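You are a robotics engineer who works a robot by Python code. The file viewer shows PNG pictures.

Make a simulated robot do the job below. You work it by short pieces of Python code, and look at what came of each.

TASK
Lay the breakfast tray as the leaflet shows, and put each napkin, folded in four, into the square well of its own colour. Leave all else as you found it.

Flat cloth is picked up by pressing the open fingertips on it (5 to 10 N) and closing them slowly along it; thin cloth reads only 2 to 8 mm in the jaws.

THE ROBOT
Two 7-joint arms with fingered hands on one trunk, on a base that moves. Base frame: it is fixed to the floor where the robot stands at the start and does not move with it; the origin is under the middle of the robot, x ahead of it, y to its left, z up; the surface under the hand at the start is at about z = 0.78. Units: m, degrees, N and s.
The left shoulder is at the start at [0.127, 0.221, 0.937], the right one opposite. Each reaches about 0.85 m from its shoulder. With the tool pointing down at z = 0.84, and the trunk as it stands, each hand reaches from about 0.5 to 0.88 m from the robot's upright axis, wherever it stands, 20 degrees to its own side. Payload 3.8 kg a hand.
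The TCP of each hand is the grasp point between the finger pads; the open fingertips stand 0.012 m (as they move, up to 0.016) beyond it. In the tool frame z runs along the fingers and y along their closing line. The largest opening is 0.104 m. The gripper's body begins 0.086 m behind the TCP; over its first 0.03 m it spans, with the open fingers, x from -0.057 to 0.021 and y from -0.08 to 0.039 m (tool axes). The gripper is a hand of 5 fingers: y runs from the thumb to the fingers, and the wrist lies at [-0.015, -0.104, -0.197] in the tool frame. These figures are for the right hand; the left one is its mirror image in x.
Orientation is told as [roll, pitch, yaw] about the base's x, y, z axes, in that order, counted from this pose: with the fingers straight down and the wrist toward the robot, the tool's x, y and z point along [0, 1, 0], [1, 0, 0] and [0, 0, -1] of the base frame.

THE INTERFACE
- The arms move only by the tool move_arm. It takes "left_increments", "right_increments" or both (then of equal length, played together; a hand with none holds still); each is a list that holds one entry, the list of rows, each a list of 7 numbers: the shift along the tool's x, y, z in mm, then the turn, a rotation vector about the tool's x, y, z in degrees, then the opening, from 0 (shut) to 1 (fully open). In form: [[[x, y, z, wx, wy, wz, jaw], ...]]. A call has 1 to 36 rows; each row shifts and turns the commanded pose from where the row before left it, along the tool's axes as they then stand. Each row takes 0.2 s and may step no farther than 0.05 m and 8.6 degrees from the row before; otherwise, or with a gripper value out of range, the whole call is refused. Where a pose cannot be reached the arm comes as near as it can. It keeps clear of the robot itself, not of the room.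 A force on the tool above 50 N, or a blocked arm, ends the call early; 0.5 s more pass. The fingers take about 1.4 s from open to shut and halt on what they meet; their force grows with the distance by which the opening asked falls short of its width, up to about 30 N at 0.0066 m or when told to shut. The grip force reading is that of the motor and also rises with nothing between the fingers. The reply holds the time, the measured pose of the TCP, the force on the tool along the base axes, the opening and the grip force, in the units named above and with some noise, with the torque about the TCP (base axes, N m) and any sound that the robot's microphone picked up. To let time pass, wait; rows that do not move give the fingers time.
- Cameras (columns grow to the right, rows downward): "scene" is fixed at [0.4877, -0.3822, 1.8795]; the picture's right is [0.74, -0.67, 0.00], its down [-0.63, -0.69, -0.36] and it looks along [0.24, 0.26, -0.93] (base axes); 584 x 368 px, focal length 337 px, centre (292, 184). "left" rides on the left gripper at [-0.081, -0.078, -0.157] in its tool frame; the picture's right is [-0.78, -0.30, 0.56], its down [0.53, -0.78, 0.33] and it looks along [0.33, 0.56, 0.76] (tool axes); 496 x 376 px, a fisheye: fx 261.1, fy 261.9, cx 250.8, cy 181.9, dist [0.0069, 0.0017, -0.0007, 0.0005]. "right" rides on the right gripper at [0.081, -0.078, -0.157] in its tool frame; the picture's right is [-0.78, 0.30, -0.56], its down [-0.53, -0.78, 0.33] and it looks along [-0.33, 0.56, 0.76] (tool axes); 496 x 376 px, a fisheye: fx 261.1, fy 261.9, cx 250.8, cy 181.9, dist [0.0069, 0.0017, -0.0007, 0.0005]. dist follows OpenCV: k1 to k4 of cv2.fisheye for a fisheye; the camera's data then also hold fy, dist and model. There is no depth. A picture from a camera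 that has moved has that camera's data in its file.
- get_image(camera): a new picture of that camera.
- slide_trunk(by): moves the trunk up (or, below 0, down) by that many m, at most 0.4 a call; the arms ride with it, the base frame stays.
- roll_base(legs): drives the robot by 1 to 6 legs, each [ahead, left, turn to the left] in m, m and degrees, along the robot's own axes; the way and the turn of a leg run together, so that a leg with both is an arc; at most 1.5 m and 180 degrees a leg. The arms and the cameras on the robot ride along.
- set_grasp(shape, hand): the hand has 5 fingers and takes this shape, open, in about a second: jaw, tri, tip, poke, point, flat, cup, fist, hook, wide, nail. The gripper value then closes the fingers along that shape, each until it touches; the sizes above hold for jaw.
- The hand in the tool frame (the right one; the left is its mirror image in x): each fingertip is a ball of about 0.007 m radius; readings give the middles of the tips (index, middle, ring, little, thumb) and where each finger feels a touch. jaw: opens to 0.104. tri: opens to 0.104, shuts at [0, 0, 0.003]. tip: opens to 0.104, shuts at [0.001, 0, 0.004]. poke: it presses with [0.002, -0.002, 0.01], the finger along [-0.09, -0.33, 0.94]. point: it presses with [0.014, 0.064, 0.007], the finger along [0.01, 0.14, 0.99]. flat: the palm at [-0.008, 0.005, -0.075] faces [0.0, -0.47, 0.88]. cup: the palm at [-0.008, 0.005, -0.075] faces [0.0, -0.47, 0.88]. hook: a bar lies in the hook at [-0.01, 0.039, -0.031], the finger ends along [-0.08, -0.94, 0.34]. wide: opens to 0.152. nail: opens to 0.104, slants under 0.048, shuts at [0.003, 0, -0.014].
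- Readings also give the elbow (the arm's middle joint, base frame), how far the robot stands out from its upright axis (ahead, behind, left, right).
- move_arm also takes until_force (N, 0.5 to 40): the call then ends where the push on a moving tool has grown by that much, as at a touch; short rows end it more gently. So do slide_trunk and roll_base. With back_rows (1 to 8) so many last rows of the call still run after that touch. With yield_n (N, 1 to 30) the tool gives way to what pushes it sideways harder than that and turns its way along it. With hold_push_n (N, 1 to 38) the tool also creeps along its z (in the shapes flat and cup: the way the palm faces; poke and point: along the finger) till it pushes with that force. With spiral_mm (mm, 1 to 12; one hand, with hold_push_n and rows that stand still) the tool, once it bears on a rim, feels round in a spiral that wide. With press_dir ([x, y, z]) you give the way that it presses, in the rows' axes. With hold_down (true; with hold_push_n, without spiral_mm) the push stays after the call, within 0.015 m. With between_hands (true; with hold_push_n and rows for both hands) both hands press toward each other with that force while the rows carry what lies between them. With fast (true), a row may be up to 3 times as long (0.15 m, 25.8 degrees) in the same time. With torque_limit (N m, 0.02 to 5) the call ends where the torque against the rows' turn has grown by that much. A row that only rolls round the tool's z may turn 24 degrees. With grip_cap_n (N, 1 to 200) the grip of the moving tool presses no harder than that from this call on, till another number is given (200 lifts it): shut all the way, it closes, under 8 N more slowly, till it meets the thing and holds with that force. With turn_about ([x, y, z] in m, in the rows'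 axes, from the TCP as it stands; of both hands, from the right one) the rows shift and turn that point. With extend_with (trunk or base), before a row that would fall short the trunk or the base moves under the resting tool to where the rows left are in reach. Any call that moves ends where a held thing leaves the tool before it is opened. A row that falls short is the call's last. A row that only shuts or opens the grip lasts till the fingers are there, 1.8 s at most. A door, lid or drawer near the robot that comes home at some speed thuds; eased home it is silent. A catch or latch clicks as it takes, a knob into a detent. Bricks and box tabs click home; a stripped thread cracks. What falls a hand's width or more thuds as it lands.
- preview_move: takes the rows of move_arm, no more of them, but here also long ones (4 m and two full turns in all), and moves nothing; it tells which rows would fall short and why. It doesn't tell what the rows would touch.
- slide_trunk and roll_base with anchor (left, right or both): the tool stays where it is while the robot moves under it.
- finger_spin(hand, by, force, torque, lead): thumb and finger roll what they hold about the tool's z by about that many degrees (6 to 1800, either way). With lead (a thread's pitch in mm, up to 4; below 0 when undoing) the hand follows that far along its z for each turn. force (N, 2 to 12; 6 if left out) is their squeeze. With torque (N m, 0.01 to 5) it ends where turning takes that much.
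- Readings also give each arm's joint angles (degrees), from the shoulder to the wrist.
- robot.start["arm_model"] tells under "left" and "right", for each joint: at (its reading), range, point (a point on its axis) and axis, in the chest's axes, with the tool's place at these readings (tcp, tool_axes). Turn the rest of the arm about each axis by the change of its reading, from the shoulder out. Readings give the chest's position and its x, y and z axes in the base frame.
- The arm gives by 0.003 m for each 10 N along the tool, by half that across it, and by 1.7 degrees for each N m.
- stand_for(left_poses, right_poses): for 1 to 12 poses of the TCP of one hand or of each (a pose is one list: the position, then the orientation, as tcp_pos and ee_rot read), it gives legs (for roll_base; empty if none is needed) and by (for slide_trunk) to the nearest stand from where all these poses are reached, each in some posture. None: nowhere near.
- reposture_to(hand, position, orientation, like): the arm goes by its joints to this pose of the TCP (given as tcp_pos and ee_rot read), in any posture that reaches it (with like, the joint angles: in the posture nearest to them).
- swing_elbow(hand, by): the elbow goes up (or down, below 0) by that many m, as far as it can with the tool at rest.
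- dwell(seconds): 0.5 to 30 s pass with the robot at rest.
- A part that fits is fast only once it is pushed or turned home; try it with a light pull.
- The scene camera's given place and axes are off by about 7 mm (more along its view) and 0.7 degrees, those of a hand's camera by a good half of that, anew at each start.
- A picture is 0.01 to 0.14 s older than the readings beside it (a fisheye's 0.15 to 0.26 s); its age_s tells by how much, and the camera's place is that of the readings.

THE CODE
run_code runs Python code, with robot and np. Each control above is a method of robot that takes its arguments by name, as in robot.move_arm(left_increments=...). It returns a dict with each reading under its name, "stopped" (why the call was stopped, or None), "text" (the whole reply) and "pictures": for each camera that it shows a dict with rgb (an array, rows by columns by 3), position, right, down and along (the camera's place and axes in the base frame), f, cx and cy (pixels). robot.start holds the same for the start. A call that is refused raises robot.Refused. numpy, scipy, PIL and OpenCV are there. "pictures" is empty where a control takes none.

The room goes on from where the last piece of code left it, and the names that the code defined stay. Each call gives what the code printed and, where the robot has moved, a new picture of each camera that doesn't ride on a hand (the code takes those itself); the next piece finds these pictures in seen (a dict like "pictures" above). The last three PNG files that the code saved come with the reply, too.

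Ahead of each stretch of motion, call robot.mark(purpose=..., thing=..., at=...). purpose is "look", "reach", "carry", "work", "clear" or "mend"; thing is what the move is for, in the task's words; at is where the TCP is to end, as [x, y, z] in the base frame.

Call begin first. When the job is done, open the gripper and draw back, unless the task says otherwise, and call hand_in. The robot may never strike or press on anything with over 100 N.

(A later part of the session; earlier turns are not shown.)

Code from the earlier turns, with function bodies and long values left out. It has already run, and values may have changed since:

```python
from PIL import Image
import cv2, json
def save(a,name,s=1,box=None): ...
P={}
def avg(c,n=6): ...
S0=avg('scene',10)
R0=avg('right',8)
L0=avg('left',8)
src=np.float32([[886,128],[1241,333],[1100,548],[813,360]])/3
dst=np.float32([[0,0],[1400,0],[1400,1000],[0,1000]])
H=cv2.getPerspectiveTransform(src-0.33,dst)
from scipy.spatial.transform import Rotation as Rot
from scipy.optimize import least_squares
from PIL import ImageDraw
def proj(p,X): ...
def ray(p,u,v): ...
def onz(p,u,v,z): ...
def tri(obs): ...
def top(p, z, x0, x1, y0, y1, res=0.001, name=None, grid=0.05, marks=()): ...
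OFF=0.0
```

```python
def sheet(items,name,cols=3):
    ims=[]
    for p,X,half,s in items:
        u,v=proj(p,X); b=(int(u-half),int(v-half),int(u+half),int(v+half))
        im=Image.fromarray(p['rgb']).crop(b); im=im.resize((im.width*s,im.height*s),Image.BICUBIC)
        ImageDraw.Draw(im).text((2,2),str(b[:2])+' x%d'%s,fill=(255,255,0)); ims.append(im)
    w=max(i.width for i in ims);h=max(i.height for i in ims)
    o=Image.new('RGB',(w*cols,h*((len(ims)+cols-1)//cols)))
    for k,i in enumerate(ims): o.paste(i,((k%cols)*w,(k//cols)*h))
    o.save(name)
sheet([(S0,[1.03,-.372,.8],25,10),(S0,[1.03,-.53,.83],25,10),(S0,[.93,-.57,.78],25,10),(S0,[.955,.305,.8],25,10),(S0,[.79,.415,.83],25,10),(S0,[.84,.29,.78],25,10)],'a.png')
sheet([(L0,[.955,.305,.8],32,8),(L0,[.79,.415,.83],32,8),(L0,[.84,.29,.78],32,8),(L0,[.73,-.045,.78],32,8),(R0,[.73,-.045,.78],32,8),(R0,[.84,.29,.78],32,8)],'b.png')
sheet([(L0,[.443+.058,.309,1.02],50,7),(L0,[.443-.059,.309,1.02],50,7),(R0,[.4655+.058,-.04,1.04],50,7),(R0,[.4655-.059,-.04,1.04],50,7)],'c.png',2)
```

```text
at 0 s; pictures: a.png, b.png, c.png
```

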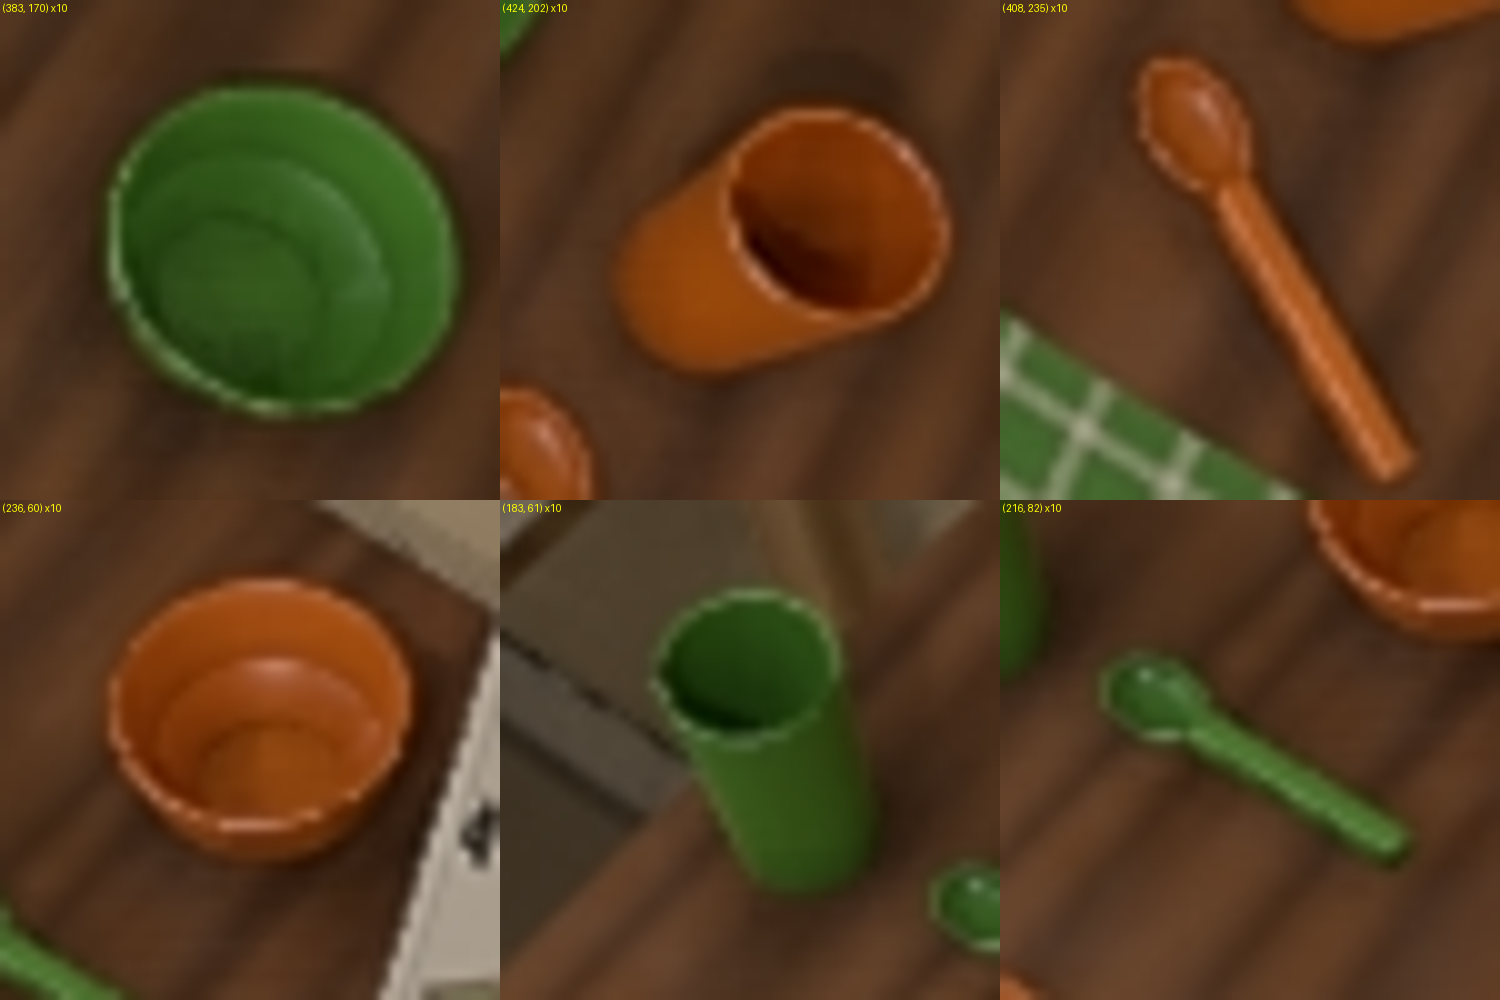

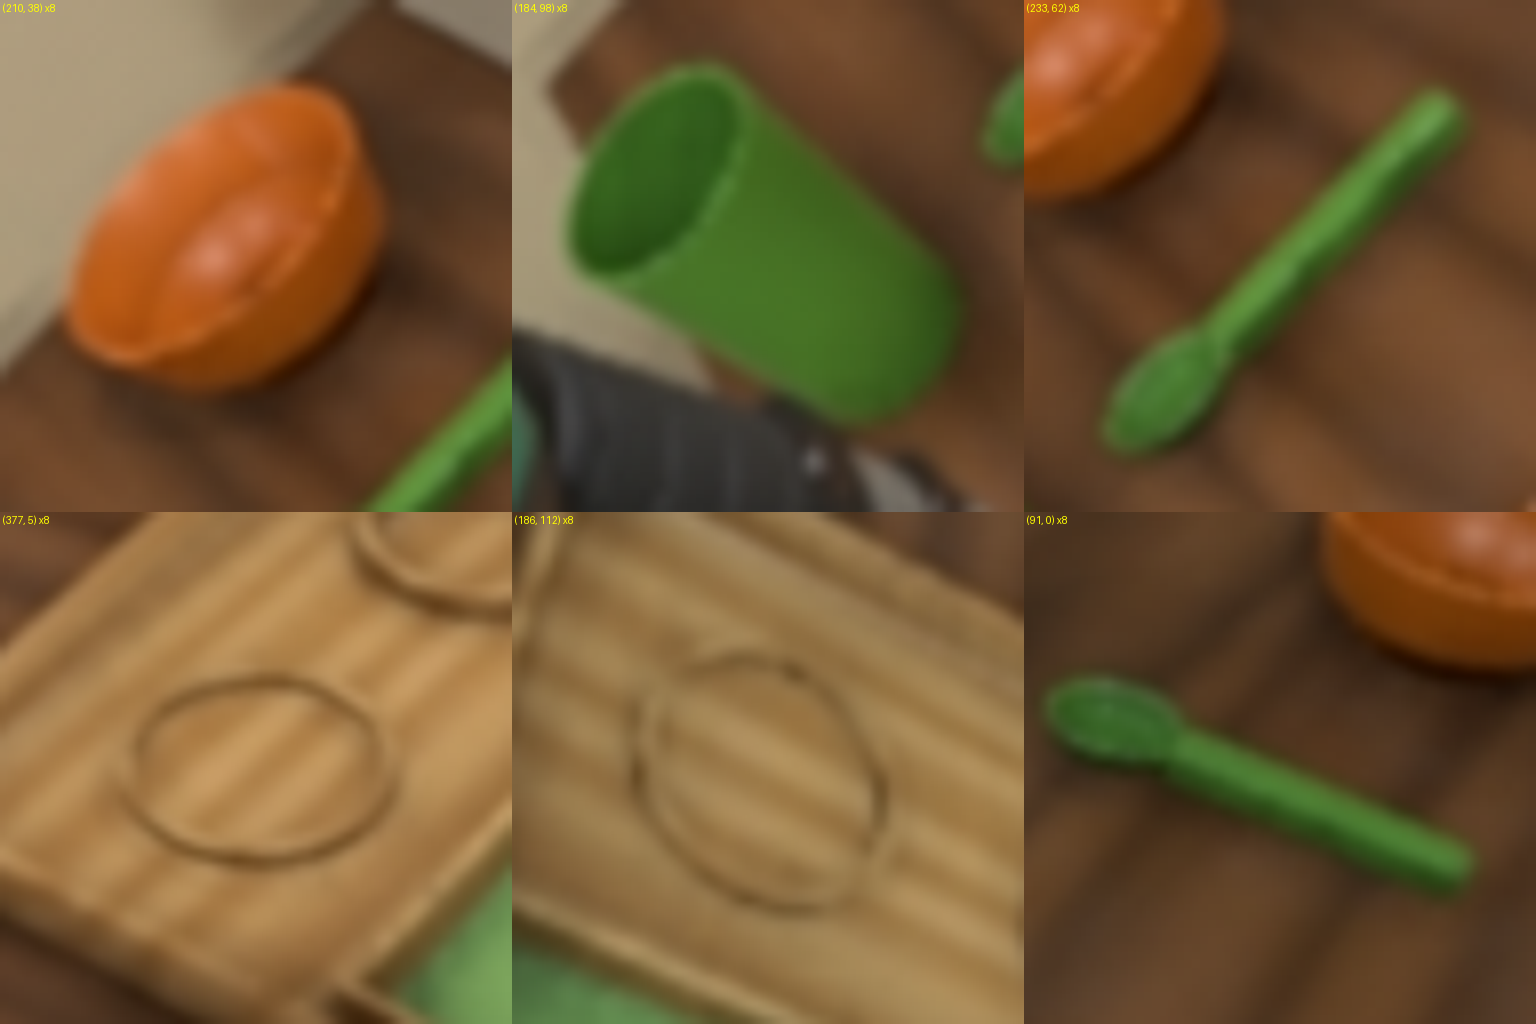

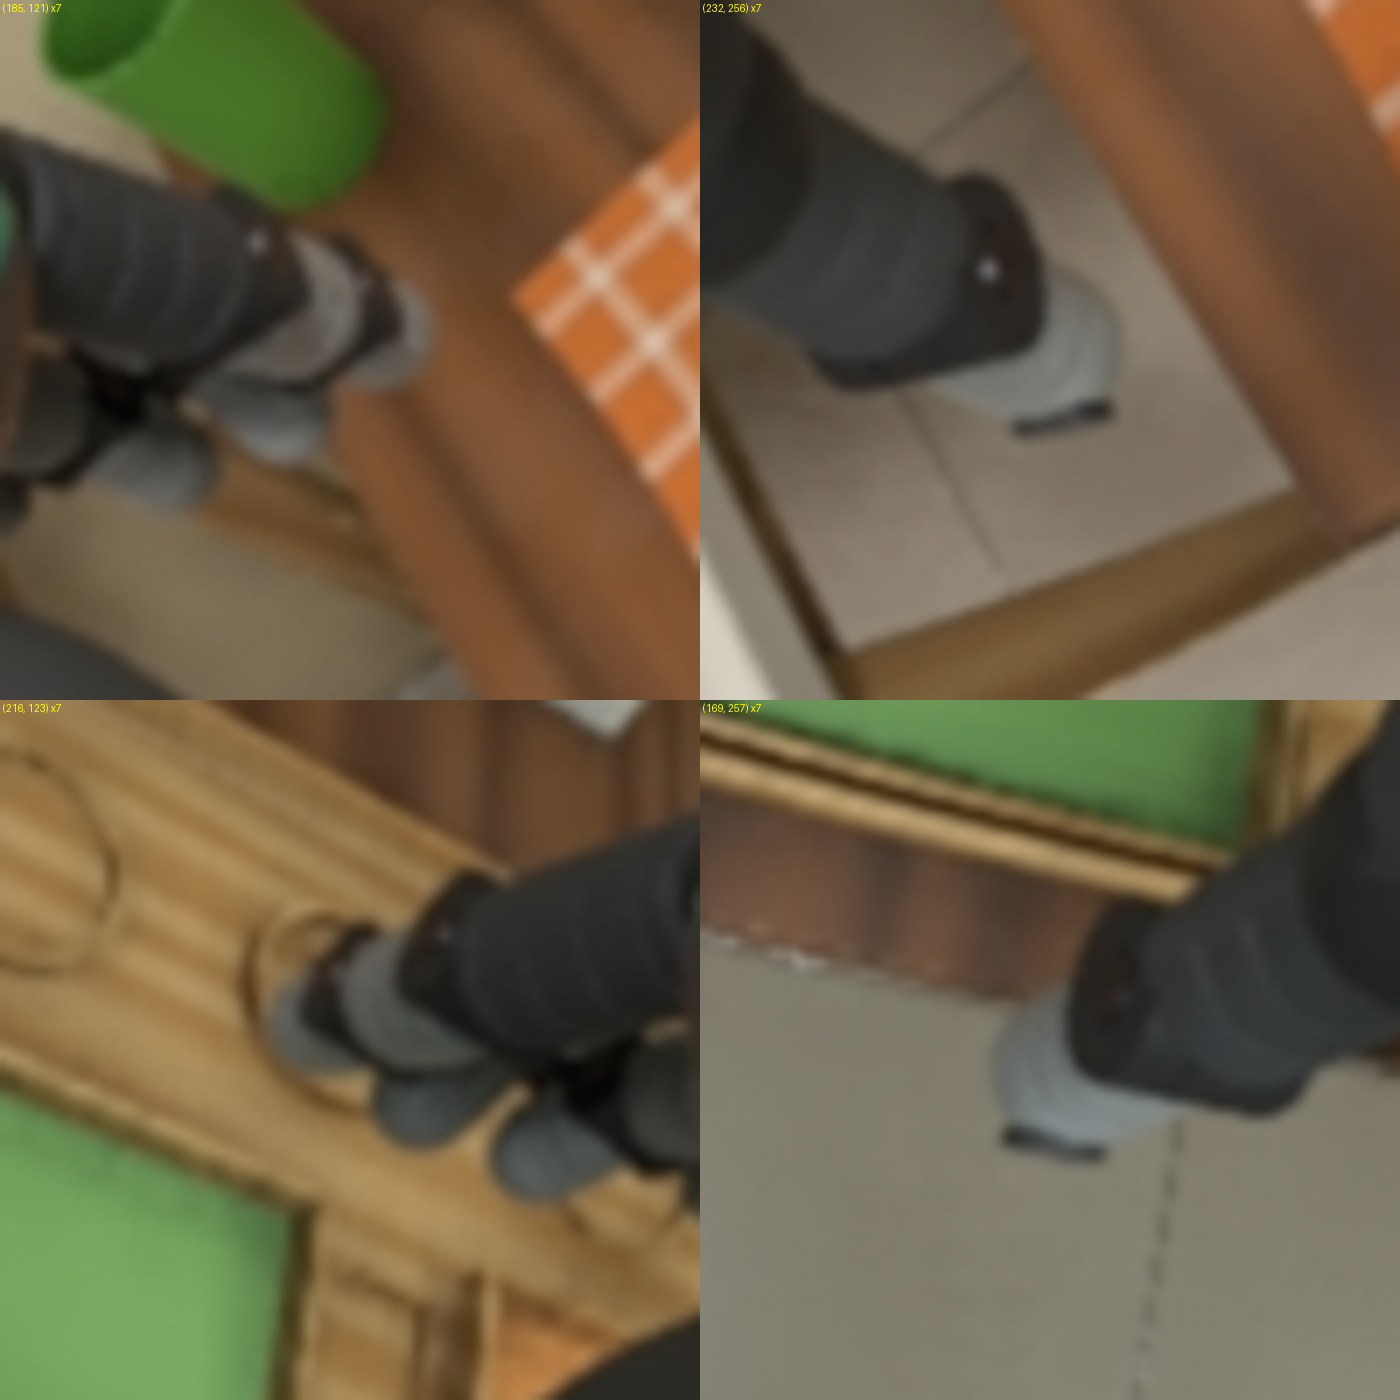

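```python
from scipy import ndimage as ndi
R_NOM=np.array([[0,1,0],[1,0,0],[0,0,-1.]]).T
def Rtool(rpy): return Rot.from_euler('xyz',rpy,degrees=True).as_matrix()@R_NOM
def rpy_of(R): return Rot.from_matrix(R@R_NOM.T).as_euler('xyz',degrees=True)
def toparr(p,z,x0,x1,y0,y1,res=0.001):
    return np.array(top(p,z,x0,x1,y0,y1,res,None,None))
def crossings(p,guess,z=0.783,rad=7):
    g=np.array(guess); x0,x1,y0,y1=g[:,0].min()-.04,g[:,0].max()+.04,g[:,1].min()-.04,g[:,1].max()+.04
    a=toparr(p,z,x0,x1,y0,y1).astype(float)[...,2]
    f=ndi.gaussian_filter(a,3.0)
    out=[]
    for x,y in g[:,:2]:
        r=int(round((x1-x)/.001));c=int(round((y1-y)/.001))
        w=f[r-rad:r+rad+1,c-rad:c+rad+1]; i,j=np.unravel_index(w.argmax(),w.shape)
        if min(i,j)==0 or max(i,j)==2*rad or w.max()<40: out.append([np.nan,np.nan]); continue
        di=.5*(w[i-1,j]-w[i+1,j])/(w[i-1,j]-2*w[i,j]+w[i+1,j]); dj=.5*(w[i,j-1]-w[i,j+1])/(w[i,j-1]-2*w[i,j]+w[i,j+1])
        out.append([x1-(r-rad+i+di)*.001,y1-(c-rad+j+dj)*.001])
    return np.array(out)
def bil(c,n=9):
    t=(np.arange(n)+.5)/n; c=np.array(c)
    return np.array([(1-a)*((1-b)*c[0]+b*c[1])+a*((1-b)*c[3]+b*c[2]) for a in t for b in t])
gL=crossings(L0,bil([[.688,.375],[.730,.095],[.450,.055],[.406,.334]]),rad=10)
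gg=np.where(np.isnan(gL),bil([[.688,.375],[.730,.095],[.450,.055],[.406,.334]]),gL)
gS=crossings(S0,gg+[.006,-.002],rad=9); gR=crossings(R0,gg+[-.006,0],rad=9)
print(np.isnan(gL[:,0]).sum(),np.nanmedian(gS-gL,0),np.nanmedian(gR-gL,0))
ims=[top(p,.783,.38,.76,.03,.41,.0008,None,None,[m for m in g if m[0]==m[0]]) for p,g in((L0,gL),(S0,gS),(R0,gR))]
def hcat(ims,name):
    o=Image.new('RGB',(sum(i.width for i in ims),max(i.height for i in ims)));x=0
    for i in ims:o.paste(i,(x,0));x+=i.width
    o.save(name)
hcat(ims,'a.png')
st=robot.start
for h,p,px in(('left',L0,[(238.8,168.4),(224.5,179.4),(208.1,186.2),None,(282.2,305.5)]),('right',R0,[(261.5,168.5),(275.8,179.2),(292.6,187.2),None,(219.9,310.1)])):
    R=Rtool(st[h+'_ee_rot']);T=np.array(st[h+'_tcp_pos'])
    for t,q in zip(st[h+'_fingertips'],px):
        if q: print(h,np.round(proj(p,T+R@t)-q,1))
```

```text
26 [ 0.00639347 -0.00489902] [-0.00555009 -0.00166871]
left [2.3 0.2]
left [ 1.4 -0.8]
left [1.9 0.4]
left [1.7 0.5]
right [-1.3 -0.2]
right [ 0.1 -0.6]
right [-1.2 -0.1]
right [-0.6 -2.5]
at 0 s; pictures: a.png
```

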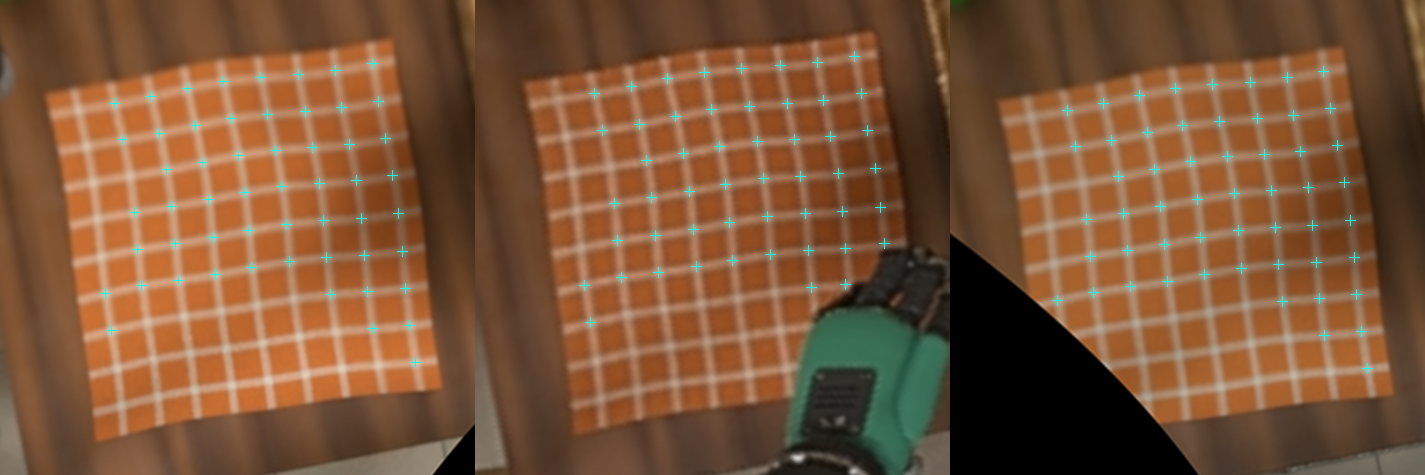

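```python
CAL={c:np.zeros(6) for c in('scene','left','right')}
S0['cam']='scene';L0['cam']='left';R0['cam']='right'
def cal(p,c=None):
    c=CAL[p['cam']] if c is None else c
    M=np.stack([p['right'],p['down'],p['along']],1); U,_,Vt=np.linalg.svd(M); M=U@Vt
    q=dict(p); M2=M@Rot.from_rotvec(c[3:]).as_matrix()
    q['position']=p['position']+M@c[:3]; q['right'],q['down'],q['along']=M2.T
    return q
OBS=[]  # (pic, id, uv, sigma)
FIX=[]  # (pic, X, uv, sigma)
for k in range(81):
    l=[(p,g[k]) for p,g in((L0,gL),(S0,gS),(R0,gR)) if g[k,0]==g[k,0]]
    if len(l)>=2:
        for p,g in l: OBS.append((p,'Tn%d'%k,proj(p,[g[0],g[1],.783]),0.5))
for h,p,px in(('left',L0,[(238.8,168.4),(224.5,179.4),(208.1,186.2),None,(282.2,305.5)]),('right',R0,[(261.5,168.5),(275.8,179.2),(292.6,187.2),None,(219.9,310.1)])):
    R=Rtool(st[h+'_ee_rot']);T=np.array(st[h+'_tcp_pos'])
    for t,q in zip(st[h+'_fingertips'],px):
        if q: FIX.append((p,T+R@t,np.array(q),1.5))
ZT=0.78; ZT_SIG=0.005
def bundle():
    global ZTF
    ids=sorted({o[1] for o in OBS}); ix={k:i for i,k in enumerate(ids)}
    X0=[]
    for k in ids:
        l=[(cal(o[0]),*o[2]) for o in OBS if o[1]==k]
        X0.append(onz(*l[0],ZT) if k[0]=='T' else tri(l)[0])
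    pics={id(o[0]):o[0] for o in OBS+FIX}
    grp={i:[o for o in OBS if id(o[0])==i] for i in pics}
    isT=np.array([k[0]=='T' for k in ids]); offz=np.array([.002 if k[:2]=='Tn' else 0 for k in ids])
    def res(w):
        C=dict(zip(('scene','left','right'),w[:18].reshape(3,6))); zt=w[18]; X=w[19:].reshape(-1,3); r=[]
        for i,p in pics.items():
            q=cal(p,C[p['cam']]); g=grp[i]
            if g: r.append(((proj(q,X[[ix[o[1]] for o in g]])-np.array([o[2] for o in g]))/np.array([o[3] for o in g])[:,None]).ravel())
            for o in FIX:
                if id(o[0])==i: r.append((proj(q,o[1])-o[2])/o[3])
        r.append((X[isT,2]-zt-offz[isT])/.001); r.append([(zt-ZT)/ZT_SIG])
        r.append(C['scene']/([.005,.005,.008]+[.008]*3))
        for c in('left','right'): r.append(C[c]/([.003]*3+[.005]*3))
        return np.concatenate(r)
    w0=np.concatenate([CAL['scene'],CAL['left'],CAL['right'],[ZT],np.ravel(X0)])
    s=least_squares(res,w0,loss='soft_l1',x_scale=.001,max_nfev=40)
    for i,c in enumerate(('scene','left','right')):
        CAL[c]=s.x[6*i:6*i+6]; print(c,np.round(CAL[c][:3]*1000,1),np.round(np.degrees(CAL[c][3:]),2))
    ZTF=s.x[18]; print('zt',ZTF,'rms',np.sqrt(np.mean(s.fun**2)))
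    return dict(zip(ids,s.x[19:].reshape(-1,3)))
PT=bundle()
S=cal(S0);L=cal(L0);Rr=cal(R0)
def zp(b,s,pts,o=(0,0)): return [(b[0]+(x-o[0])/s-.5,b[1]+(y-o[1])/s-.5) for x,y in pts]
def fitcirc(obs,z=None,g=None):
    def res(w):
        zz=w[3] if z is None else z
        return np.concatenate([[np.linalg.norm(onz(p,u,v,zz)[:2]-w[:2])-w[2] for u,v in pts] for p,pts in obs])
    z0=z or .83; c=np.mean([onz(obs[0][0],u,v,z0) for u,v in obs[0][1]],0)
    s=least_squares(res,[c[0],c[1],.04]+([z0] if z is None else []))
    return np.round(s.x,4),round(float(np.abs(s.fun).max()),4)
ob_S=zp((236,60),10,[(108,705),(262,575),(413,690),(260,832),(150,618),(375,615),(365,795),(150,795)],(0,500))
ob_L=zp((210,38),8,[(68,310),(120,190),(200,118),(295,83),(355,130),(335,210),(260,305),(130,365)])
print('orange bowl rim',fitcirc([(S,ob_S),(L,ob_L)]))
gc_S=zp((183,61),10,[(652,680),(690,612),(760,588),(825,612),(842,665),(810,722),(740,748),(680,728)],(500,500))
gc_L=zp((184,98),8,[(565,230),(590,145),(650,80),(705,62),(750,110),(735,185),(675,260),(605,287)],(512,0))
print('green cup rim',fitcirc([(S,gc_S),(L,gc_L)]))
gcb_S=zp((183,61),10,[(760,878),(805,893),(855,875),(878,825)],(500,500)); gcb_L=zp((184,98),8,[(830,418),(870,427),(920,400),(955,345),(960,295)],(512,0))
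print('green cup base',fitcirc([(S,gcb_S),(L,gcb_L)],z=.781))
r1_L=zp((377,5),8,[(133,750),(175,697),(265,680),(345,705),(385,755)],(0,512)); r1_R=zp((186,112),8,[(690,672),(755,655),(820,685),(880,790)],(512,512))
print('ring1 inner foot',fitcirc([(L,r1_L),(Rr,r1_R)],z=.788))
```

```text
scene [-2.8 -0.2  5.5] [-0.11 -0.25 -0.09]
left [ 1.6  0.2 -0.2] [-0.05 -0.02  0.31]
right [-0.4 -0.5  2.2] [0.04 0.08 0.33]
zt 0.7776207393080112 rms 0.16485622891618157
orange bowl rim (array([0.9498, 0.3073, 0.0578, 0.8271]), 0.0029)
green cup rim (array([0.7904, 0.4146, 0.0343, 0.8776]), 0.0025)
green cup base (array([0.7883, 0.4139, 0.0277]), 0.0027)
ring1 inner foot (array([ 0.7237, -0.0414,  0.034 ]), 0.0012)
at 0 s; pictures: none, as the robot has not moved
```

```python
gb_S=zp((383,170),10,[(108,230),(150,128),(255,84),(370,118),(445,200),(458,280),(400,380),(290,418),(190,385),(125,310)])
print('green bowl rim',fitcirc([(S,gb_S)],z=.8275))
oc_S=zp((424,202),10,[(723,195),(755,128),(825,106),(905,145),(950,225),(915,298),(840,325),(760,285)],(500,0))
print('orange cup rim',fitcirc([(S,oc_S)],z=.8776))
ocb=zp((424,202),10,[(630,228),(613,280),(640,345),(705,375),(750,368)],(500,0))
print('orange cup base',fitcirc([(S,ocb)],z=.779))
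for n,l in dict(gs_end=[(S,*zp((216,82),10,[(1402,845)],(1000,500))[0]),(L,*zp((233,62),8,[(1447,103)],(1024,0))[0]),(Rr,*zp((91,0),8,[(1465,868)],(1024,512))[0])],
  gs_head=[(S,*zp((216,82),10,[(1155,697)],(1000,500))[0]),(L,*zp((233,62),8,[(1163,390)],(1024,0))[0]),(Rr,*zp((91,0),8,[(1113,718)],(1024,512))[0])]).items(): print(n,tri(l))
for n,q in dict(os_tip=(1153,62),os_head=(1195,125),os_neck=(1232,190),os_end=(1400,472)).items(): print(n,onz(S,*zp((408,235),10,[q],(1000,0))[0],.788))
top(S,.786,.44,.91,-.53,.08,.0004,'a.png')
hcat([top(L,.786,.44,.85,-.25,.08,.0005),top(Rr,.786,.44,.85,-.27,.08,.0005)],'b.png')
```

```text
green bowl rim (array([ 1.0163, -0.3685,  0.0575]), 0.0017)
orange cup rim (array([ 1.0245, -0.5232,  0.0336]), 0.0012)
orange cup base (array([ 1.0244, -0.5237,  0.0286]), 0.0004)
gs_end (array([0.84392398, 0.22273696, 0.78838162]), [array([0. , 0.3]), array([-0.5, -0.1]), array([0. , 0.1])])
gs_head (array([0.81656373, 0.33669553, 0.78918237]), [array([-0.1, -0. ]), array([-0.1,  0.1]), array([0.3, 0.1])])
os_tip [ 0.94395033 -0.49891656  0.788     ]
os_head [ 0.93817969 -0.52117489  0.788     ]
os_neck [ 0.93081113 -0.542474    0.788     ]
os_end [ 0.90169185 -0.63315381  0.788     ]
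at 0 s; pictures: a.png, b.png
```

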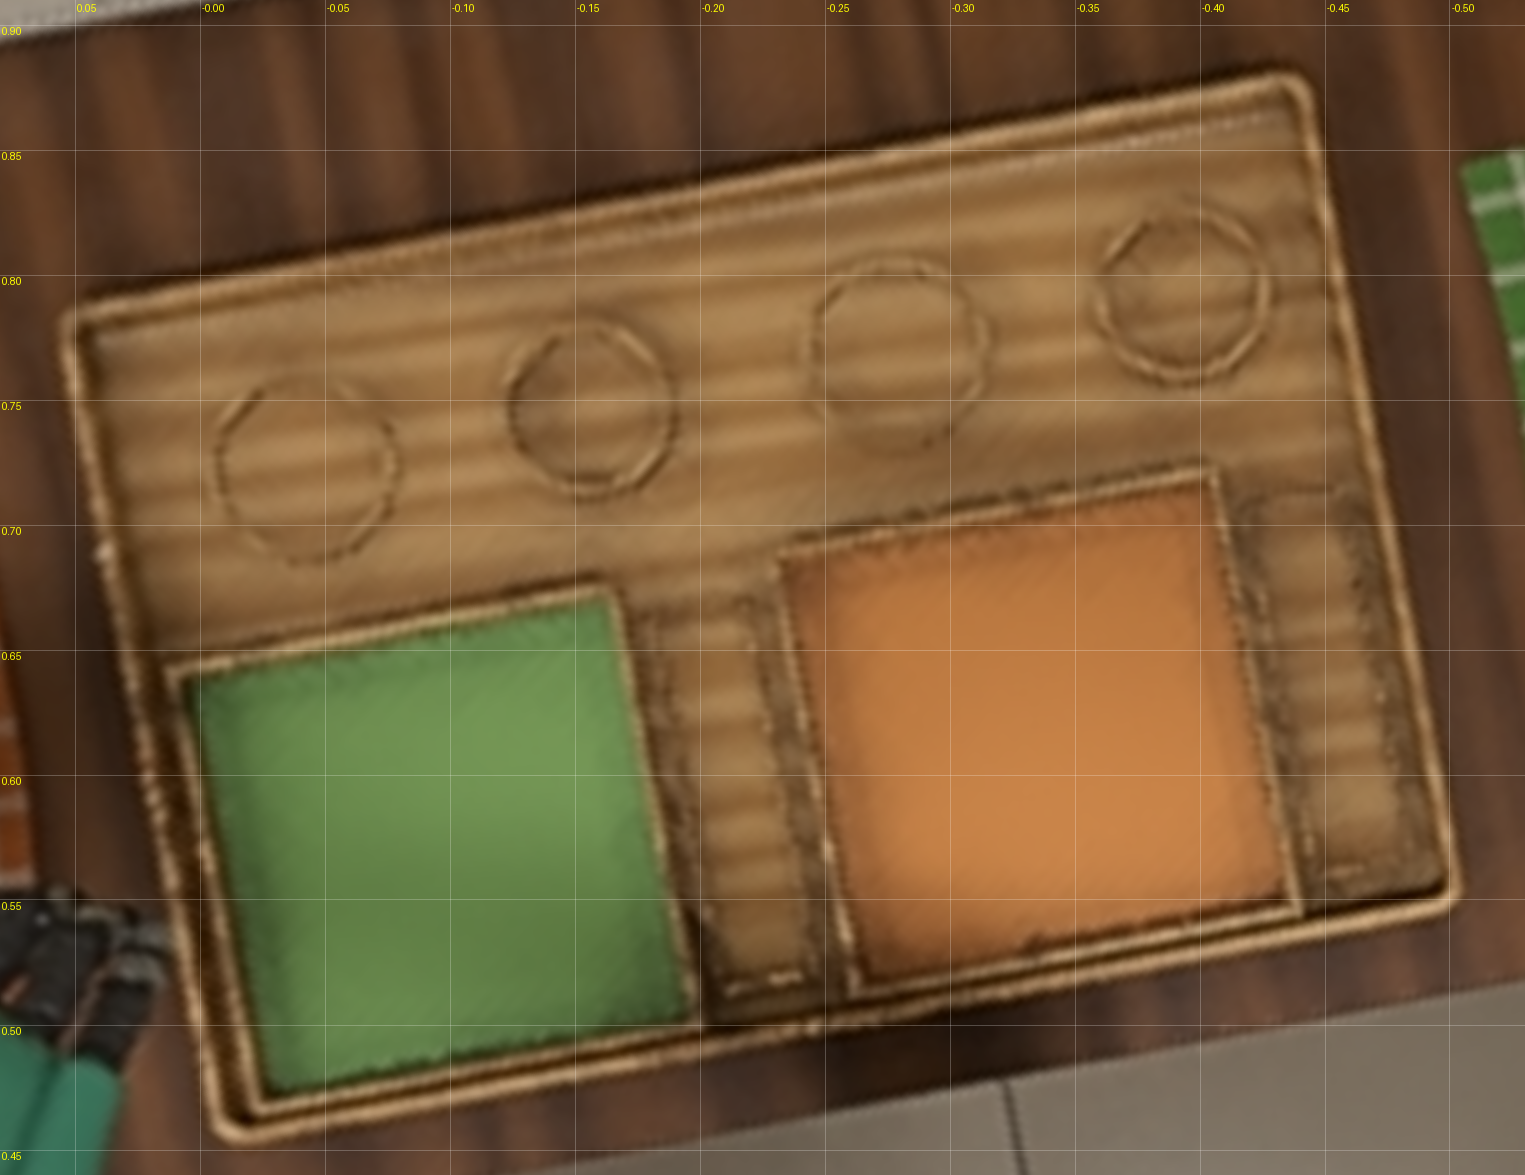

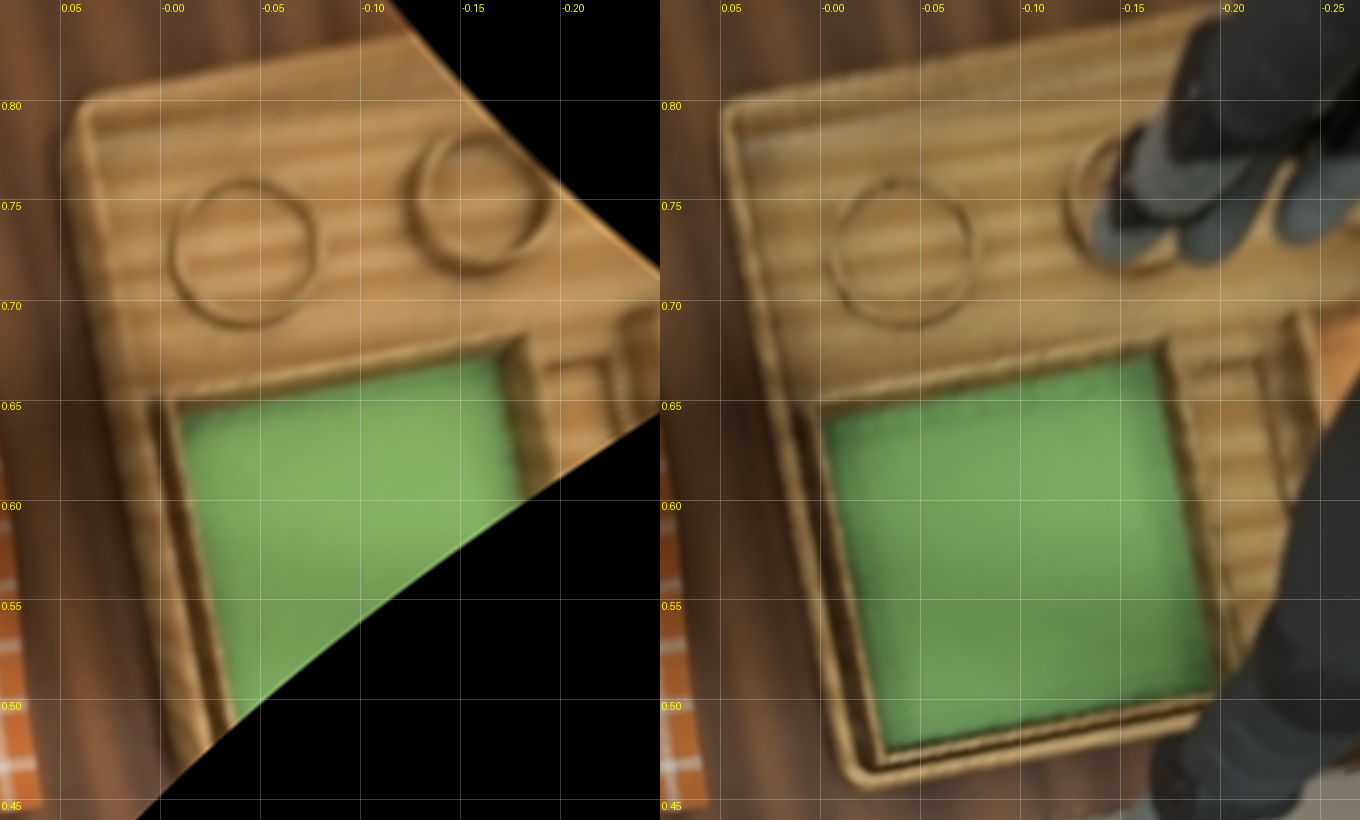

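```python
AM=robot.start['arm_model']
def fk_chest(h,q,full=False):
    m=AM[h]; R=np.eye(3); t=np.zeros(3); pts=[];ax=[]
    for i in range(7):
        a=np.array(m['axis'][i]);a/=np.linalg.norm(a); p=np.array(m['point'][i])
        pts.append(R@p+t); ax.append(R@a)
        Ri=Rot.from_rotvec(a*np.radians(q[i]-m['at'][i])).as_matrix()
        t=t+R@(p-Ri@p); R=R@Ri
    T=R@np.array(m['tcp'])+t; RT=R@np.array(m['tool_axes']).T
    return (T,RT,np.array(pts),np.array(ax)) if full else (T,RT)
def Rz(d): return Rot.from_euler('z',d,degrees=True).as_matrix()
def chest_for(bx,by,hd,cx=0.087,cz=0.953,pitch=24.54):
    return np.array([bx,by,0])+Rz(hd)@[cx,0,cz], Rz(hd)@Rot.from_euler('y',pitch,degrees=True).as_matrix()
def ik(h,ch,T,R,q0,margin=0,iters=60,center=0.0):
    cp,cR=ch; Tc=cR.T@(np.array(T)-cp); Rc=cR.T@R
    rg=np.array(AM[h]['range']); lo=rg[:,0]+margin; hi=rg[:,1]-margin
    q=np.clip(np.array(q0,float),lo,hi)
    for it in range(iters):
        t,r,pts,ax=fk_chest(h,q,True)
        e=np.concatenate([Tc-t,0.25*Rot.from_matrix(Rc@r.T).as_rotvec()])
        if np.linalg.norm(e)<2e-4: break
        J=np.concatenate([np.cross(ax,t-pts),0.25*ax],1).T
        free=np.ones(7)
        for k in range(3):
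            Jf=J*free; dq=np.degrees(Jf.T@np.linalg.solve(Jf@Jf.T+2e-4*np.eye(6),e))
            bad=((q<=lo+1e-6)&(dq<0))|((q>=hi-1e-6)&(dq>0))
            if not bad.any(): break
            free[bad]=0
        dq*=min(1,15/max(np.abs(dq).max(),1e-9)); q=np.clip(q+dq,lo,hi)
    return q,np.linalg.norm(e),cp+cR@pts[3]
TH=10.9
def W(u,v,z=None):
    p=Rz(TH)@[u,v,0]; return p[:2] if z is None else np.array([p[0],p[1],z])
def UV(p): return (Rz(-TH)@[p[0],p[1],0])[:2]
GB=[1.0163,-0.3685];OB=[0.9498,0.3073];GC=[0.7897,0.4143];OC=[1.0245,-0.5234]
R1=[.723,-.0425];R2=[.7448,-.1575];R3=[.768,-.279];R4=[.791,-.3935];SL1=[.591,-.213];SL2=[.6365,-.452];WG=[.5686,-.096];WO=[.615,-.3355]
for n in 'GB OB GC OC R1 R2 R3 R4 SL1 SL2 WG WO'.split(): print(n,np.round(UV(eval(n)),3))
print('edge',UV([.346,.378]),UV([.47,-.28]))
for n,l in dict(estop=[(L,469.5,337.5),(Rr,28,342)]).items(): print(n,tri(l))
for z in(.9,1.0,1.1): print('chest front',z,onz(S,145,266,z))
for z in(.3,.45,.6): print('link',z,onz(S,197,322,z),onz(S,163,272,z),onz(Rr,118,369,z),onz(Rr,40,332,z))
for z in(.15,.25): print('base front',z,onz(Rr,60,311,z),onz(Rr,110,337,z),onz(S,215,335,z))
for h,pl in(('left',[[*OB,.812,0,0,TH],[*R3,.82,0,0,0]]),('right',[[*GB,.812,0,0,TH],[*R1,.82,0,0,TH+20]])):
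    print(robot.stand_for(**{h+'_poses':pl})['text'])
print(robot.stand_for(left_poses=[[*OB,.812,0,0,TH],[*R3,.82,0,0,-20],[*GC,.85,0,0,TH],[*R2,.86,0,0,-10]],right_poses=[[*GB,.812,0,0,TH],[*R1,.82,0,0,TH+20],[*OC,.85,0,0,0],[*R4,.86,0,0,TH]])['text'])
```

```text
GB [ 0.928 -0.554]
OB [0.991 0.122]
GC [0.854 0.257]
OC [ 0.907 -0.708]
R1 [ 0.702 -0.178]
R2 [ 0.702 -0.295]
R3 [ 0.701 -0.419]
R4 [ 0.702 -0.536]
SL1 [ 0.54  -0.321]
SL2 [ 0.54  -0.564]
WG [ 0.54  -0.202]
WO [ 0.54  -0.446]
edge [0.41123579 0.30575337] [ 0.40857387 -0.3638233 ]
estop (array([0.10067327, 0.14231305, 0.33230846]), [array([-0.3, -0.6]), array([-0.2,  0.7])])
chest front 0.9 [ 0.25881204 -0.00505852  0.9       ]
chest front 1.0 [ 0.28223778 -0.04340213  1.        ]
chest front 1.1 [ 0.30566352 -0.08174575  1.1       ]
link 0.3 [ 0.15319703 -0.12692397  0.3       ] [0.16414782 0.1473021  0.3       ] [ 0.14681188 -0.14966746  0.3       ] [0.14474635 0.12244698 0.3       ]
link 0.45 [ 0.18500679 -0.15090966  0.45      ] [0.19491425 0.09718962 0.45      ] [ 0.18739271 -0.11764178  0.45      ] [0.18567161 0.10909795 0.45      ]
link 0.6 [ 0.21681656 -0.17489534  0.6       ] [0.22568069 0.04707714 0.6       ] [ 0.22797354 -0.08561609  0.6       ] [0.22659686 0.09574891 0.6       ]
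base front 0.15 [0.21695333 0.0980672  0.15      ] [ 0.21587091 -0.10910827  0.15      ] [ 0.15024258 -0.20502119  0.15      ]
base front 0.25 [0.23345779 0.09276258 0.25      ] [ 0.2324785  -0.09467358  0.25      ] [ 0.16977573 -0.21509172  0.25      ]
legs: [[0.3, -0.075, 0.0]]
by: 0.1
legs: [[0.225, -0.15, 0.0], [0.0, 0.0, 30.0]]
by: 0.0
legs: [[0.3, -0.15, 0.0], [0.0, 0.0, 15.0]]
by: 0.1
at 0 s; pictures: scene
```

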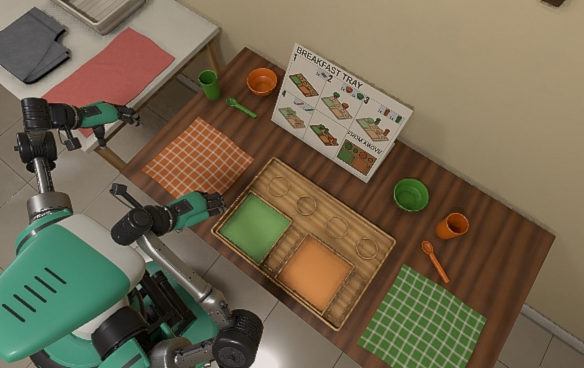

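```python
Q0={h:np.array(robot.start[h+'_joint angles']) for h in('left','right')}
QS={'left':[Q0['left'],[100,30,-40,70,60,-90,40],[60,40,-30,60,0,0,0]],'right':[Q0['right'],Q0['left']*[1,1,1,1,-1,-1,-1],[100,30,-40,70,-60,90,-40],[60,40,-30,60,0,0,0]]}
def feas(h,ch,T,rpy,margin=3):
    best=(None,9,None)
    for q0 in QS[h]:
        r=ik(h,ch,T,Rtool(rpy),q0,margin,40)
        if r[1]<best[1]: best=r
        if r[1]<1e-3: break
    return best
import time;t=time.time()
for bu,bv in((.18,-.2),):
    ch=chest_for(*W(bu,bv),TH)
    print('stand',bu,bv)
    for n,h,z in(('OB','left',.812),('R3','left',.82),('GC','left',.855),('R2','left',.865),('GB','right',.812),('R1','right',.82),('OC','right',.855),('R4','right',.865)):
        print(n,[(y,round(feas(h,ch,[*eval(n),z],[0,0,TH+y])[1]*1000)) for y in(-60,-40,-20,0,20,40,60)])
print(time.time()-t)
```

```text
stand 0.18 -0.2
OB [(-60, 49), (-40, 20), (-20, 0), (0, 0), (20, 0), (40, 0), (60, 3)]
R3 [(-60, 0), (-40, 0), (-20, 0), (0, 0), (20, 6), (40, 33), (60, 56)]
GC [(-60, 0), (-40, 0), (-20, 0), (0, 0), (20, 0), (40, 0), (60, 0)]
R2 [(-60, 0), (-40, 0), (-20, 0), (0, 0), (20, 0), (40, 0), (60, 0)]
GB [(-60, 0), (-40, 0), (-20, 0), (0, 0), (20, 0), (40, 0), (60, 10)]
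R1 [(-60, 0), (-40, 0), (-20, 0), (0, 0), (20, 0), (40, 0), (60, 0)]
OC [(-60, 0), (-40, 0), (-20, 0), (0, 0), (20, 0), (40, 29), (60, 60)]
R4 [(-60, 0), (-40, 0), (-20, 0), (0, 0), (20, 0), (40, 0), (60, 0)]
1.7416057586669922
at 0 s; pictures: none, as the robot has not moved
```

```python
GS_head=np.array([.8166,.3367]);GS_end=np.array([.8439,.2227]);OS_head=np.array([.9382,-.5212]);OS_end=np.array([.9017,-.6332])
def ang(d): return np.degrees(np.arctan2(d[1],d[0]))
print('spoon dirs',ang(GS_head-GS_end)-TH,ang(OS_head-OS_end)-TH)
GS=GS_end+.58*(GS_head-GS_end);OS=OS_end+.58*(OS_head-OS_end)
for bu,bv in((.17,-.2),(.15,-.2),(.17,-.25)):
    ch=chest_for(*W(bu,bv),TH); print('stand',bu,bv)
    for n,h,z,ys in(('OB','left',.815,(-10,0,10,20)),('R3','left',.82,(-40,-20,0)),('GB','right',.815,(-20,0,20)),('OC','right',.855,(-40,-20,0)),('GS','left',.79,(2.6,)),('SL1','left',.80,(-90,90)),('OS','right',.79,(-29,151)),('SL2','right',.80,(-90,90))):
        o=[]
        for y in ys:
            r=feas(h,ch,[*eval(n),z],[0,0,TH+y]); o.append((y,round(r[1]*1000),r[0].round().astype(int).tolist()))
        print(' ',n,o)
```

```text
spoon dirs 92.56721657027317 61.049580836662464
stand 0.17 -0.2
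  OB [(-10, 0, [113, 24, -51, 27, 62, -69, -13]), (0, 0, [110, 26, -52, 35, 56, -69, 3]), (10, 0, [110, 26, -54, 39, 50, -71, 17]), (20, 0, [110, 25, -56, 39, 45, -74, 29])]
  R3 [(-40, 0, [111, -4, -74, 84, 59, -80, 45]), (-20, 0, [115, -8, -77, 82, 54, -89, 66]), (0, 0, [119, -15, -80, 75, 55, -97, 84])]
  GB [(-20, 0, [114, 47, -75, 68, -120, 74, -139]), (0, 0, [112, 48, -71, 65, -109, 69, -165]), (20, 0, [109, 46, -63, 55, 82, -70, -14])]
  OC [(-40, 0, [119, 50, -74, 51, -124, 78, -141]), (-20, 0, [117, 52, -70, 50, -114, 73, -164]), (0, 0, [113, 48, -55, 40, 70, -75, -13])]
  GS [(2.6, 0, [91, 55, -50, 88, 58, -77, 27])]
  SL1 [(-90, 0, [98, 18, -66, 121, 80, -77, 8]), (90, 23, [166, -20, -114, 87, 144, -97, 169])]
  OS [(-29, 0, [107, 79, -73, 86, -114, 69, -142]), (151, 66, [133, 38, -144, 25, -42, 112, 8])]
  SL2 [(-90, 17, [28, 108, 7, 141, -92, 112, -42]), (90, 0, [57, 123, -40, 119, -28, 74, 86])]
stand 0.15 -0.2
  OB [(-10, 13, [114, 20, -47, 20, 58, -66, -16]), (0, 4, [117, 15, -47, 11, 52, -63, -8]), (10, 1, [117, 13, -41, 11, 39, -64, 5]), (20, 1, [118, 12, -56, 11, 45, -64, 19])]
  R3 [(-40, 0, [111, -5, -73, 80, 59, -78, 42]), (-20, 0, [114, -9, -76, 78, 53, -87, 63]), (0, 0, [118, -15, -80, 71, 53, -96, 81])]
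  GB [(-20, 0, [115, 42, -76, 59, -119, 73, -142]), (0, 0, [113, 43, -71, 56, -108, 68, -168]), (20, 0, [112, 40, -65, 45, 83, -69, -18])]
  OC [(-40, 0, [120, 43, -74, 40, -124, 76, -144]), (-20, 0, [119, 46, -70, 39, -114, 71, -168]), (0, 0, [120, 39, -57, 22, 70, -72, -21])]
  GS [(2.6, 0, [93, 51, -50, 83, 57, -77, 25])]
  SL1 [(-90, 0, [98, 18, -66, 117, 81, -77, 4]), (90, 19, [161, -20, -113, 83, 139, -100, 169])]
  OS [(-29, 0, [108, 75, -73, 81, -115, 69, -143]), (151, 77, [131, 36, -144, 21, -41, 112, 7])]
  SL2 [(-90, 2, [24, 107, 11, 141, -95, 112, -42]), (90, 0, [59, 116, -38, 116, -33, 77, 91])]
stand 0.17 -0.25
  OB [(-10, 5, [118, 21, -49, 11, 63, -66, -25]), (0, 0, [114, 24, -50, 21, 57, -66, -8]), (10, 0, [112, 26, -52, 29, 51, -68, 8]), (20, 0, [112, 26, -54, 31, 46, -70, 21])]
  R3 [(-40, 0, [109, 5, -72, 94, 59, -82, 45]), (-20, 0, [112, 1, -75, 93, 54, -91, 66]), (0, 0, [117, -5, -79, 88, 54, -100, 85])]
  GB [(-20, 0, [115, 43, -77, 71, -121, 77, -133]), (0, 0, [112, 46, -72, 69, -111, 70, -157]), (20, 0, [106, 43, -59, 62, 76, -72, -6])]
  OC [(-40, 0, [119, 50, -75, 60, -124, 82, -133]), (-20, 0, [116, 53, -71, 60, -115, 75, -155]), (0, 0, [108, 50, -50, 54, 66, -77, -3])]
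  GS [(2.6, 0, [90, 58, -47, 84, 62, -75, 20])]
  SL1 [(-90, 0, [95, 27, -62, 128, 84, -78, 5]), (90, 12, [167, -17, -116, 93, 144, -96, 169])]
  OS [(-29, 0, [107, 78, -74, 94, -117, 73, -134]), (151, 51, [134, 36, -144, 30, -39, 112, 14])]
  SL2 [(-90, 19, [12, 123, 25, 141, -79, 104, -32]), (90, 0, [64, 117, -39, 127, -34, 72, 98])]
at 0 s; pictures: none, as the robot has not moved
```

```python
from scipy.spatial.transform import Slerp
LAST=dict(robot.start)
def pose(h): return np.array(LAST[h+'_tcp_pos']),Rtool(LAST[h+'_ee_rot'])
JAW={'left':1.0,'right':1.0}
def RT(yaw=0,pitch=0,roll=0): return Rz(TH+yaw)@Rtool([roll,pitch,0])
def path(start,wps,v=0.04,w=7.0,n=None,blend=0.05,ramp=2.0):
    """start=(p,R,jaw); wps=[(p,R or None,jaw or None)]; returns poses, one per row"""
    P=[np.array(start[0],float)];Rs=[start[1]];J=[start[2]]
    for p,R,j in wps: P.append(np.array(p,float));Rs.append(Rs[-1] if R is None else R);J.append(J[-1] if j is None else j)
    Rm=Rot.from_matrix(np.array(Rs)).mean()
    X=np.array([np.concatenate([p,(Rot.from_matrix(R)*Rm.inv()).as_rotvec(),[j]]) for p,R,j in zip(P,Rs,J)])
    pts=[X[0]]
    for i in range(1,len(X)-1):
        la=np.linalg.norm(X[i,:3]-X[i-1,:3])+1e-9;lb=np.linalg.norm(X[i+1,:3]-X[i,:3])+1e-9
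        a=X[i]+(X[i-1]-X[i])*min(.5,blend/la); b=X[i]+(X[i+1]-X[i])*min(.5,blend/lb)
        pts+=list(np.linspace(pts[-1],a,12)[1:])
        pts+=[(1-t)**2*a+2*t*(1-t)*X[i]+t*t*b for t in np.linspace(0,1,14)[1:]]
    pts+=list(np.linspace(pts[-1],X[-1],12)[1:]); pts=np.array(pts)
    d=np.diff(pts,axis=0); c=np.maximum(np.linalg.norm(d[:,:3],axis=1)/v,np.degrees(np.linalg.norm(d[:,3:6],axis=1))/w)
    c=np.maximum(c,np.abs(d[:,6])/.2)+1e-9
    s=np.concatenate([[0],np.cumsum(c)])
    N=n or int(np.ceil(s[-1]+ramp))
    tt=np.arange(N)+.5; vel=np.minimum(1,np.minimum(tt,N-tt)/max(ramp,.5)); ss=np.cumsum(vel)/vel.sum()*s[-1]
    Y=np.stack([np.interp(ss,s,pts[:,k]) for k in range(7)],1)
    return [(y[:3],(Rot.from_rotvec(y[3:6])*Rm).as_matrix(),float(np.clip(y[6],0,1))) for y in Y]
def torows(start,ps):
    p0,R0=start[0],start[1];o=[]
    for p,R,j in ps:
        o.append([float(x) for x in [*(R0.T@(p-p0)*1000),*np.degrees(Rot.from_matrix(R0.T@R).as_rotvec()),j]]);p0,R0=p,R
    return o
def cur(h): return (*pose(h),JAW[h])
def show(r,hs=('left','right')):
    print('t',r.get('time'),'stopped',r.get('stopped'))
    for h in hs:
        if h+'_tcp_pos' in r:
            p=r[h+'_tcp_pos']; print(' ',h,p,'uv',np.round(UV(p),4),r[h+'_ee_rot'],'F',r[h+'_force'],'gap',r[h+'_finger_gap'],'grip',r[h+'_grip_force'],'q',r[h+'_joint angles'],'elb',r[h+'_elbow'])
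    known=('left_','right_','time','trunk travel','robot x','stands out','chest ')
    for l in r['text'].split('\n'):
        if not l.startswith(known) or 'touch' in l: print('  |',l)
def upd(r):
    LAST.update({k:v for k,v in r.items() if k not in('pictures',)}); return r
def plan(left=None,right=None,**kw):
    W_={h:w for h,w in(('left',left),('right',right)) if w}
    n=kw.pop('n',None) or max(len(path(cur(h),w,**kw)) for h,w in W_.items())
    return {h:path(cur(h),w,n=n,**kw) for h,w in W_.items()}
def run(pl,hold=0,quiet=False,**kw):
    a={}
    for h,ps in pl.items():
        ps=ps+[ps[-1]]*hold; a[h+'_increments']=[torows(cur(h),ps)]
    r=upd(robot.move_arm(**a,**kw))
    for h,ps in pl.items(): JAW[h]=ps[-1][2]
    if not quiet: show(r,list(pl))
    return r
def prev(pl):
    print(robot.preview_move(**{h+'_increments':[torows(cur(h),ps)] for h,ps in pl.items()})['text'])
def simq(h,ch,q,ps,verbose=True):
    worst=0;els=[];qs=[]
    for p,R,j in ps:
        q,e,el=ik(h,ch,p,R,q,1,30); worst=max(worst,e); els.append(el);qs.append(q)
    qs=np.array(qs)
    if verbose: print(h,'err',round(worst*1000,1),'q',q.round(),'min',qs.min(0).round(),'max',qs.max(0).round(),'elbow zmin',round(min(e[2] for e in els),3))
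    return q
BU,BV=.175,-.21
ch=chest_for(*W(BU,BV),TH)
for h,seq in(('right',[(GB,.815,-20),(R1,.82,-20),(OC,.855,-25),(R4,.865,-25)]),('left',[(OB,.815,5),(R3,.82,-30),(GC,.855,10),(R2,.865,-10),(GS,.79,2.6),(SL1,.8,-90)])):
    q=Q0[h]; t,r=fk_chest(h,q); s=(ch[0]+ch[1]@t,ch[1]@r,1)
    for X,z,y in seq:
        ps=path(s,[([s[0][0],s[0][1],max(s[0][2],.95)],None,None),([*X,.95],RT(y),None),([*X,z],None,None)]); q=simq(h,ch,q,ps); s=ps[-1]
print(W(BU,BV))
```

```text
right err 0.1 q [ 115.   47.  -77.   70. -119.   75. -137.] min [ 115.   29.  -77.   61. -119.   75. -144.] max [ 141.   47.  -63.  107.  -93.  114. -105.] elbow zmin 0.945
right err 0.2 q [ 123.   16.  -84.  108. -116.  108.  -75.] min [ 116.   14.  -84.   61. -119.   76. -144.] max [ 133.   47.  -73.  108. -108.  114.  -75.] elbow zmin 0.948
right err 0.2 q [ 120.   54.  -76.   56. -114.   73. -154.] min [ 120.   14.  -83.   48. -115.   73. -159.] max [ 133.   54.  -74.  107. -107.  114.  -76.] elbow zmin 0.961
right err 0.2 q [ 123.   81.  -75.  126. -110.   94. -114.] min [ 121.   49.  -76.   48. -115.   74. -159.] max [ 130.   81.  -70.  126. -106.  102. -114.] elbow zmin 0.955
left err 0.2 q [110.  29. -54.  40.  54. -70.  10.] min [ 110.   17.  -54.   15.   54. -114.   -0.] max [128.  73. -32. 118.  91. -70.  40.] elbow zmin 0.931
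left err 1.3 q [108.  -5. -70.  87.  50. -89.  54.] min [108.  -9. -70.  11.  50. -99.  -2.] max [129.  28. -53.  87.  59. -71.  54.] elbow zmin 0.911
left err 0.2 q [ 95.  62. -41.  76.  62. -82.  14.] min [  95.   -9.  -70.   70.   51. -105.   11.] max [119.  62. -41. 102.  64. -82.  54.] elbow zmin 0.906
left err 0.2 q [ 108.   10.  -64.  105.   52. -107.   69.] min [  97.    8.  -64.   70.   52. -113.   11.] max [116.  61. -41. 106.  62. -83.  69.] elbow zmin 0.91
left err 0.2 q [ 89.  56. -46.  89.  58. -78.  26.] min [  89.    8.  -63.   80.   52. -112.   21.] max [116.  56. -45. 104.  61. -78.  68.] elbow zmin 0.876
left err 0.2 q [ 92.  17. -61. 123.  77. -82.   8.] min [ 90.  10. -61.  81.  58. -99.   8.] max [109.  56. -38. 123.  92. -79.  26.] elbow zmin 0.841
[ 0.21155282 -0.17311963]
at 0 s; pictures: none, as the robot has not moved
```

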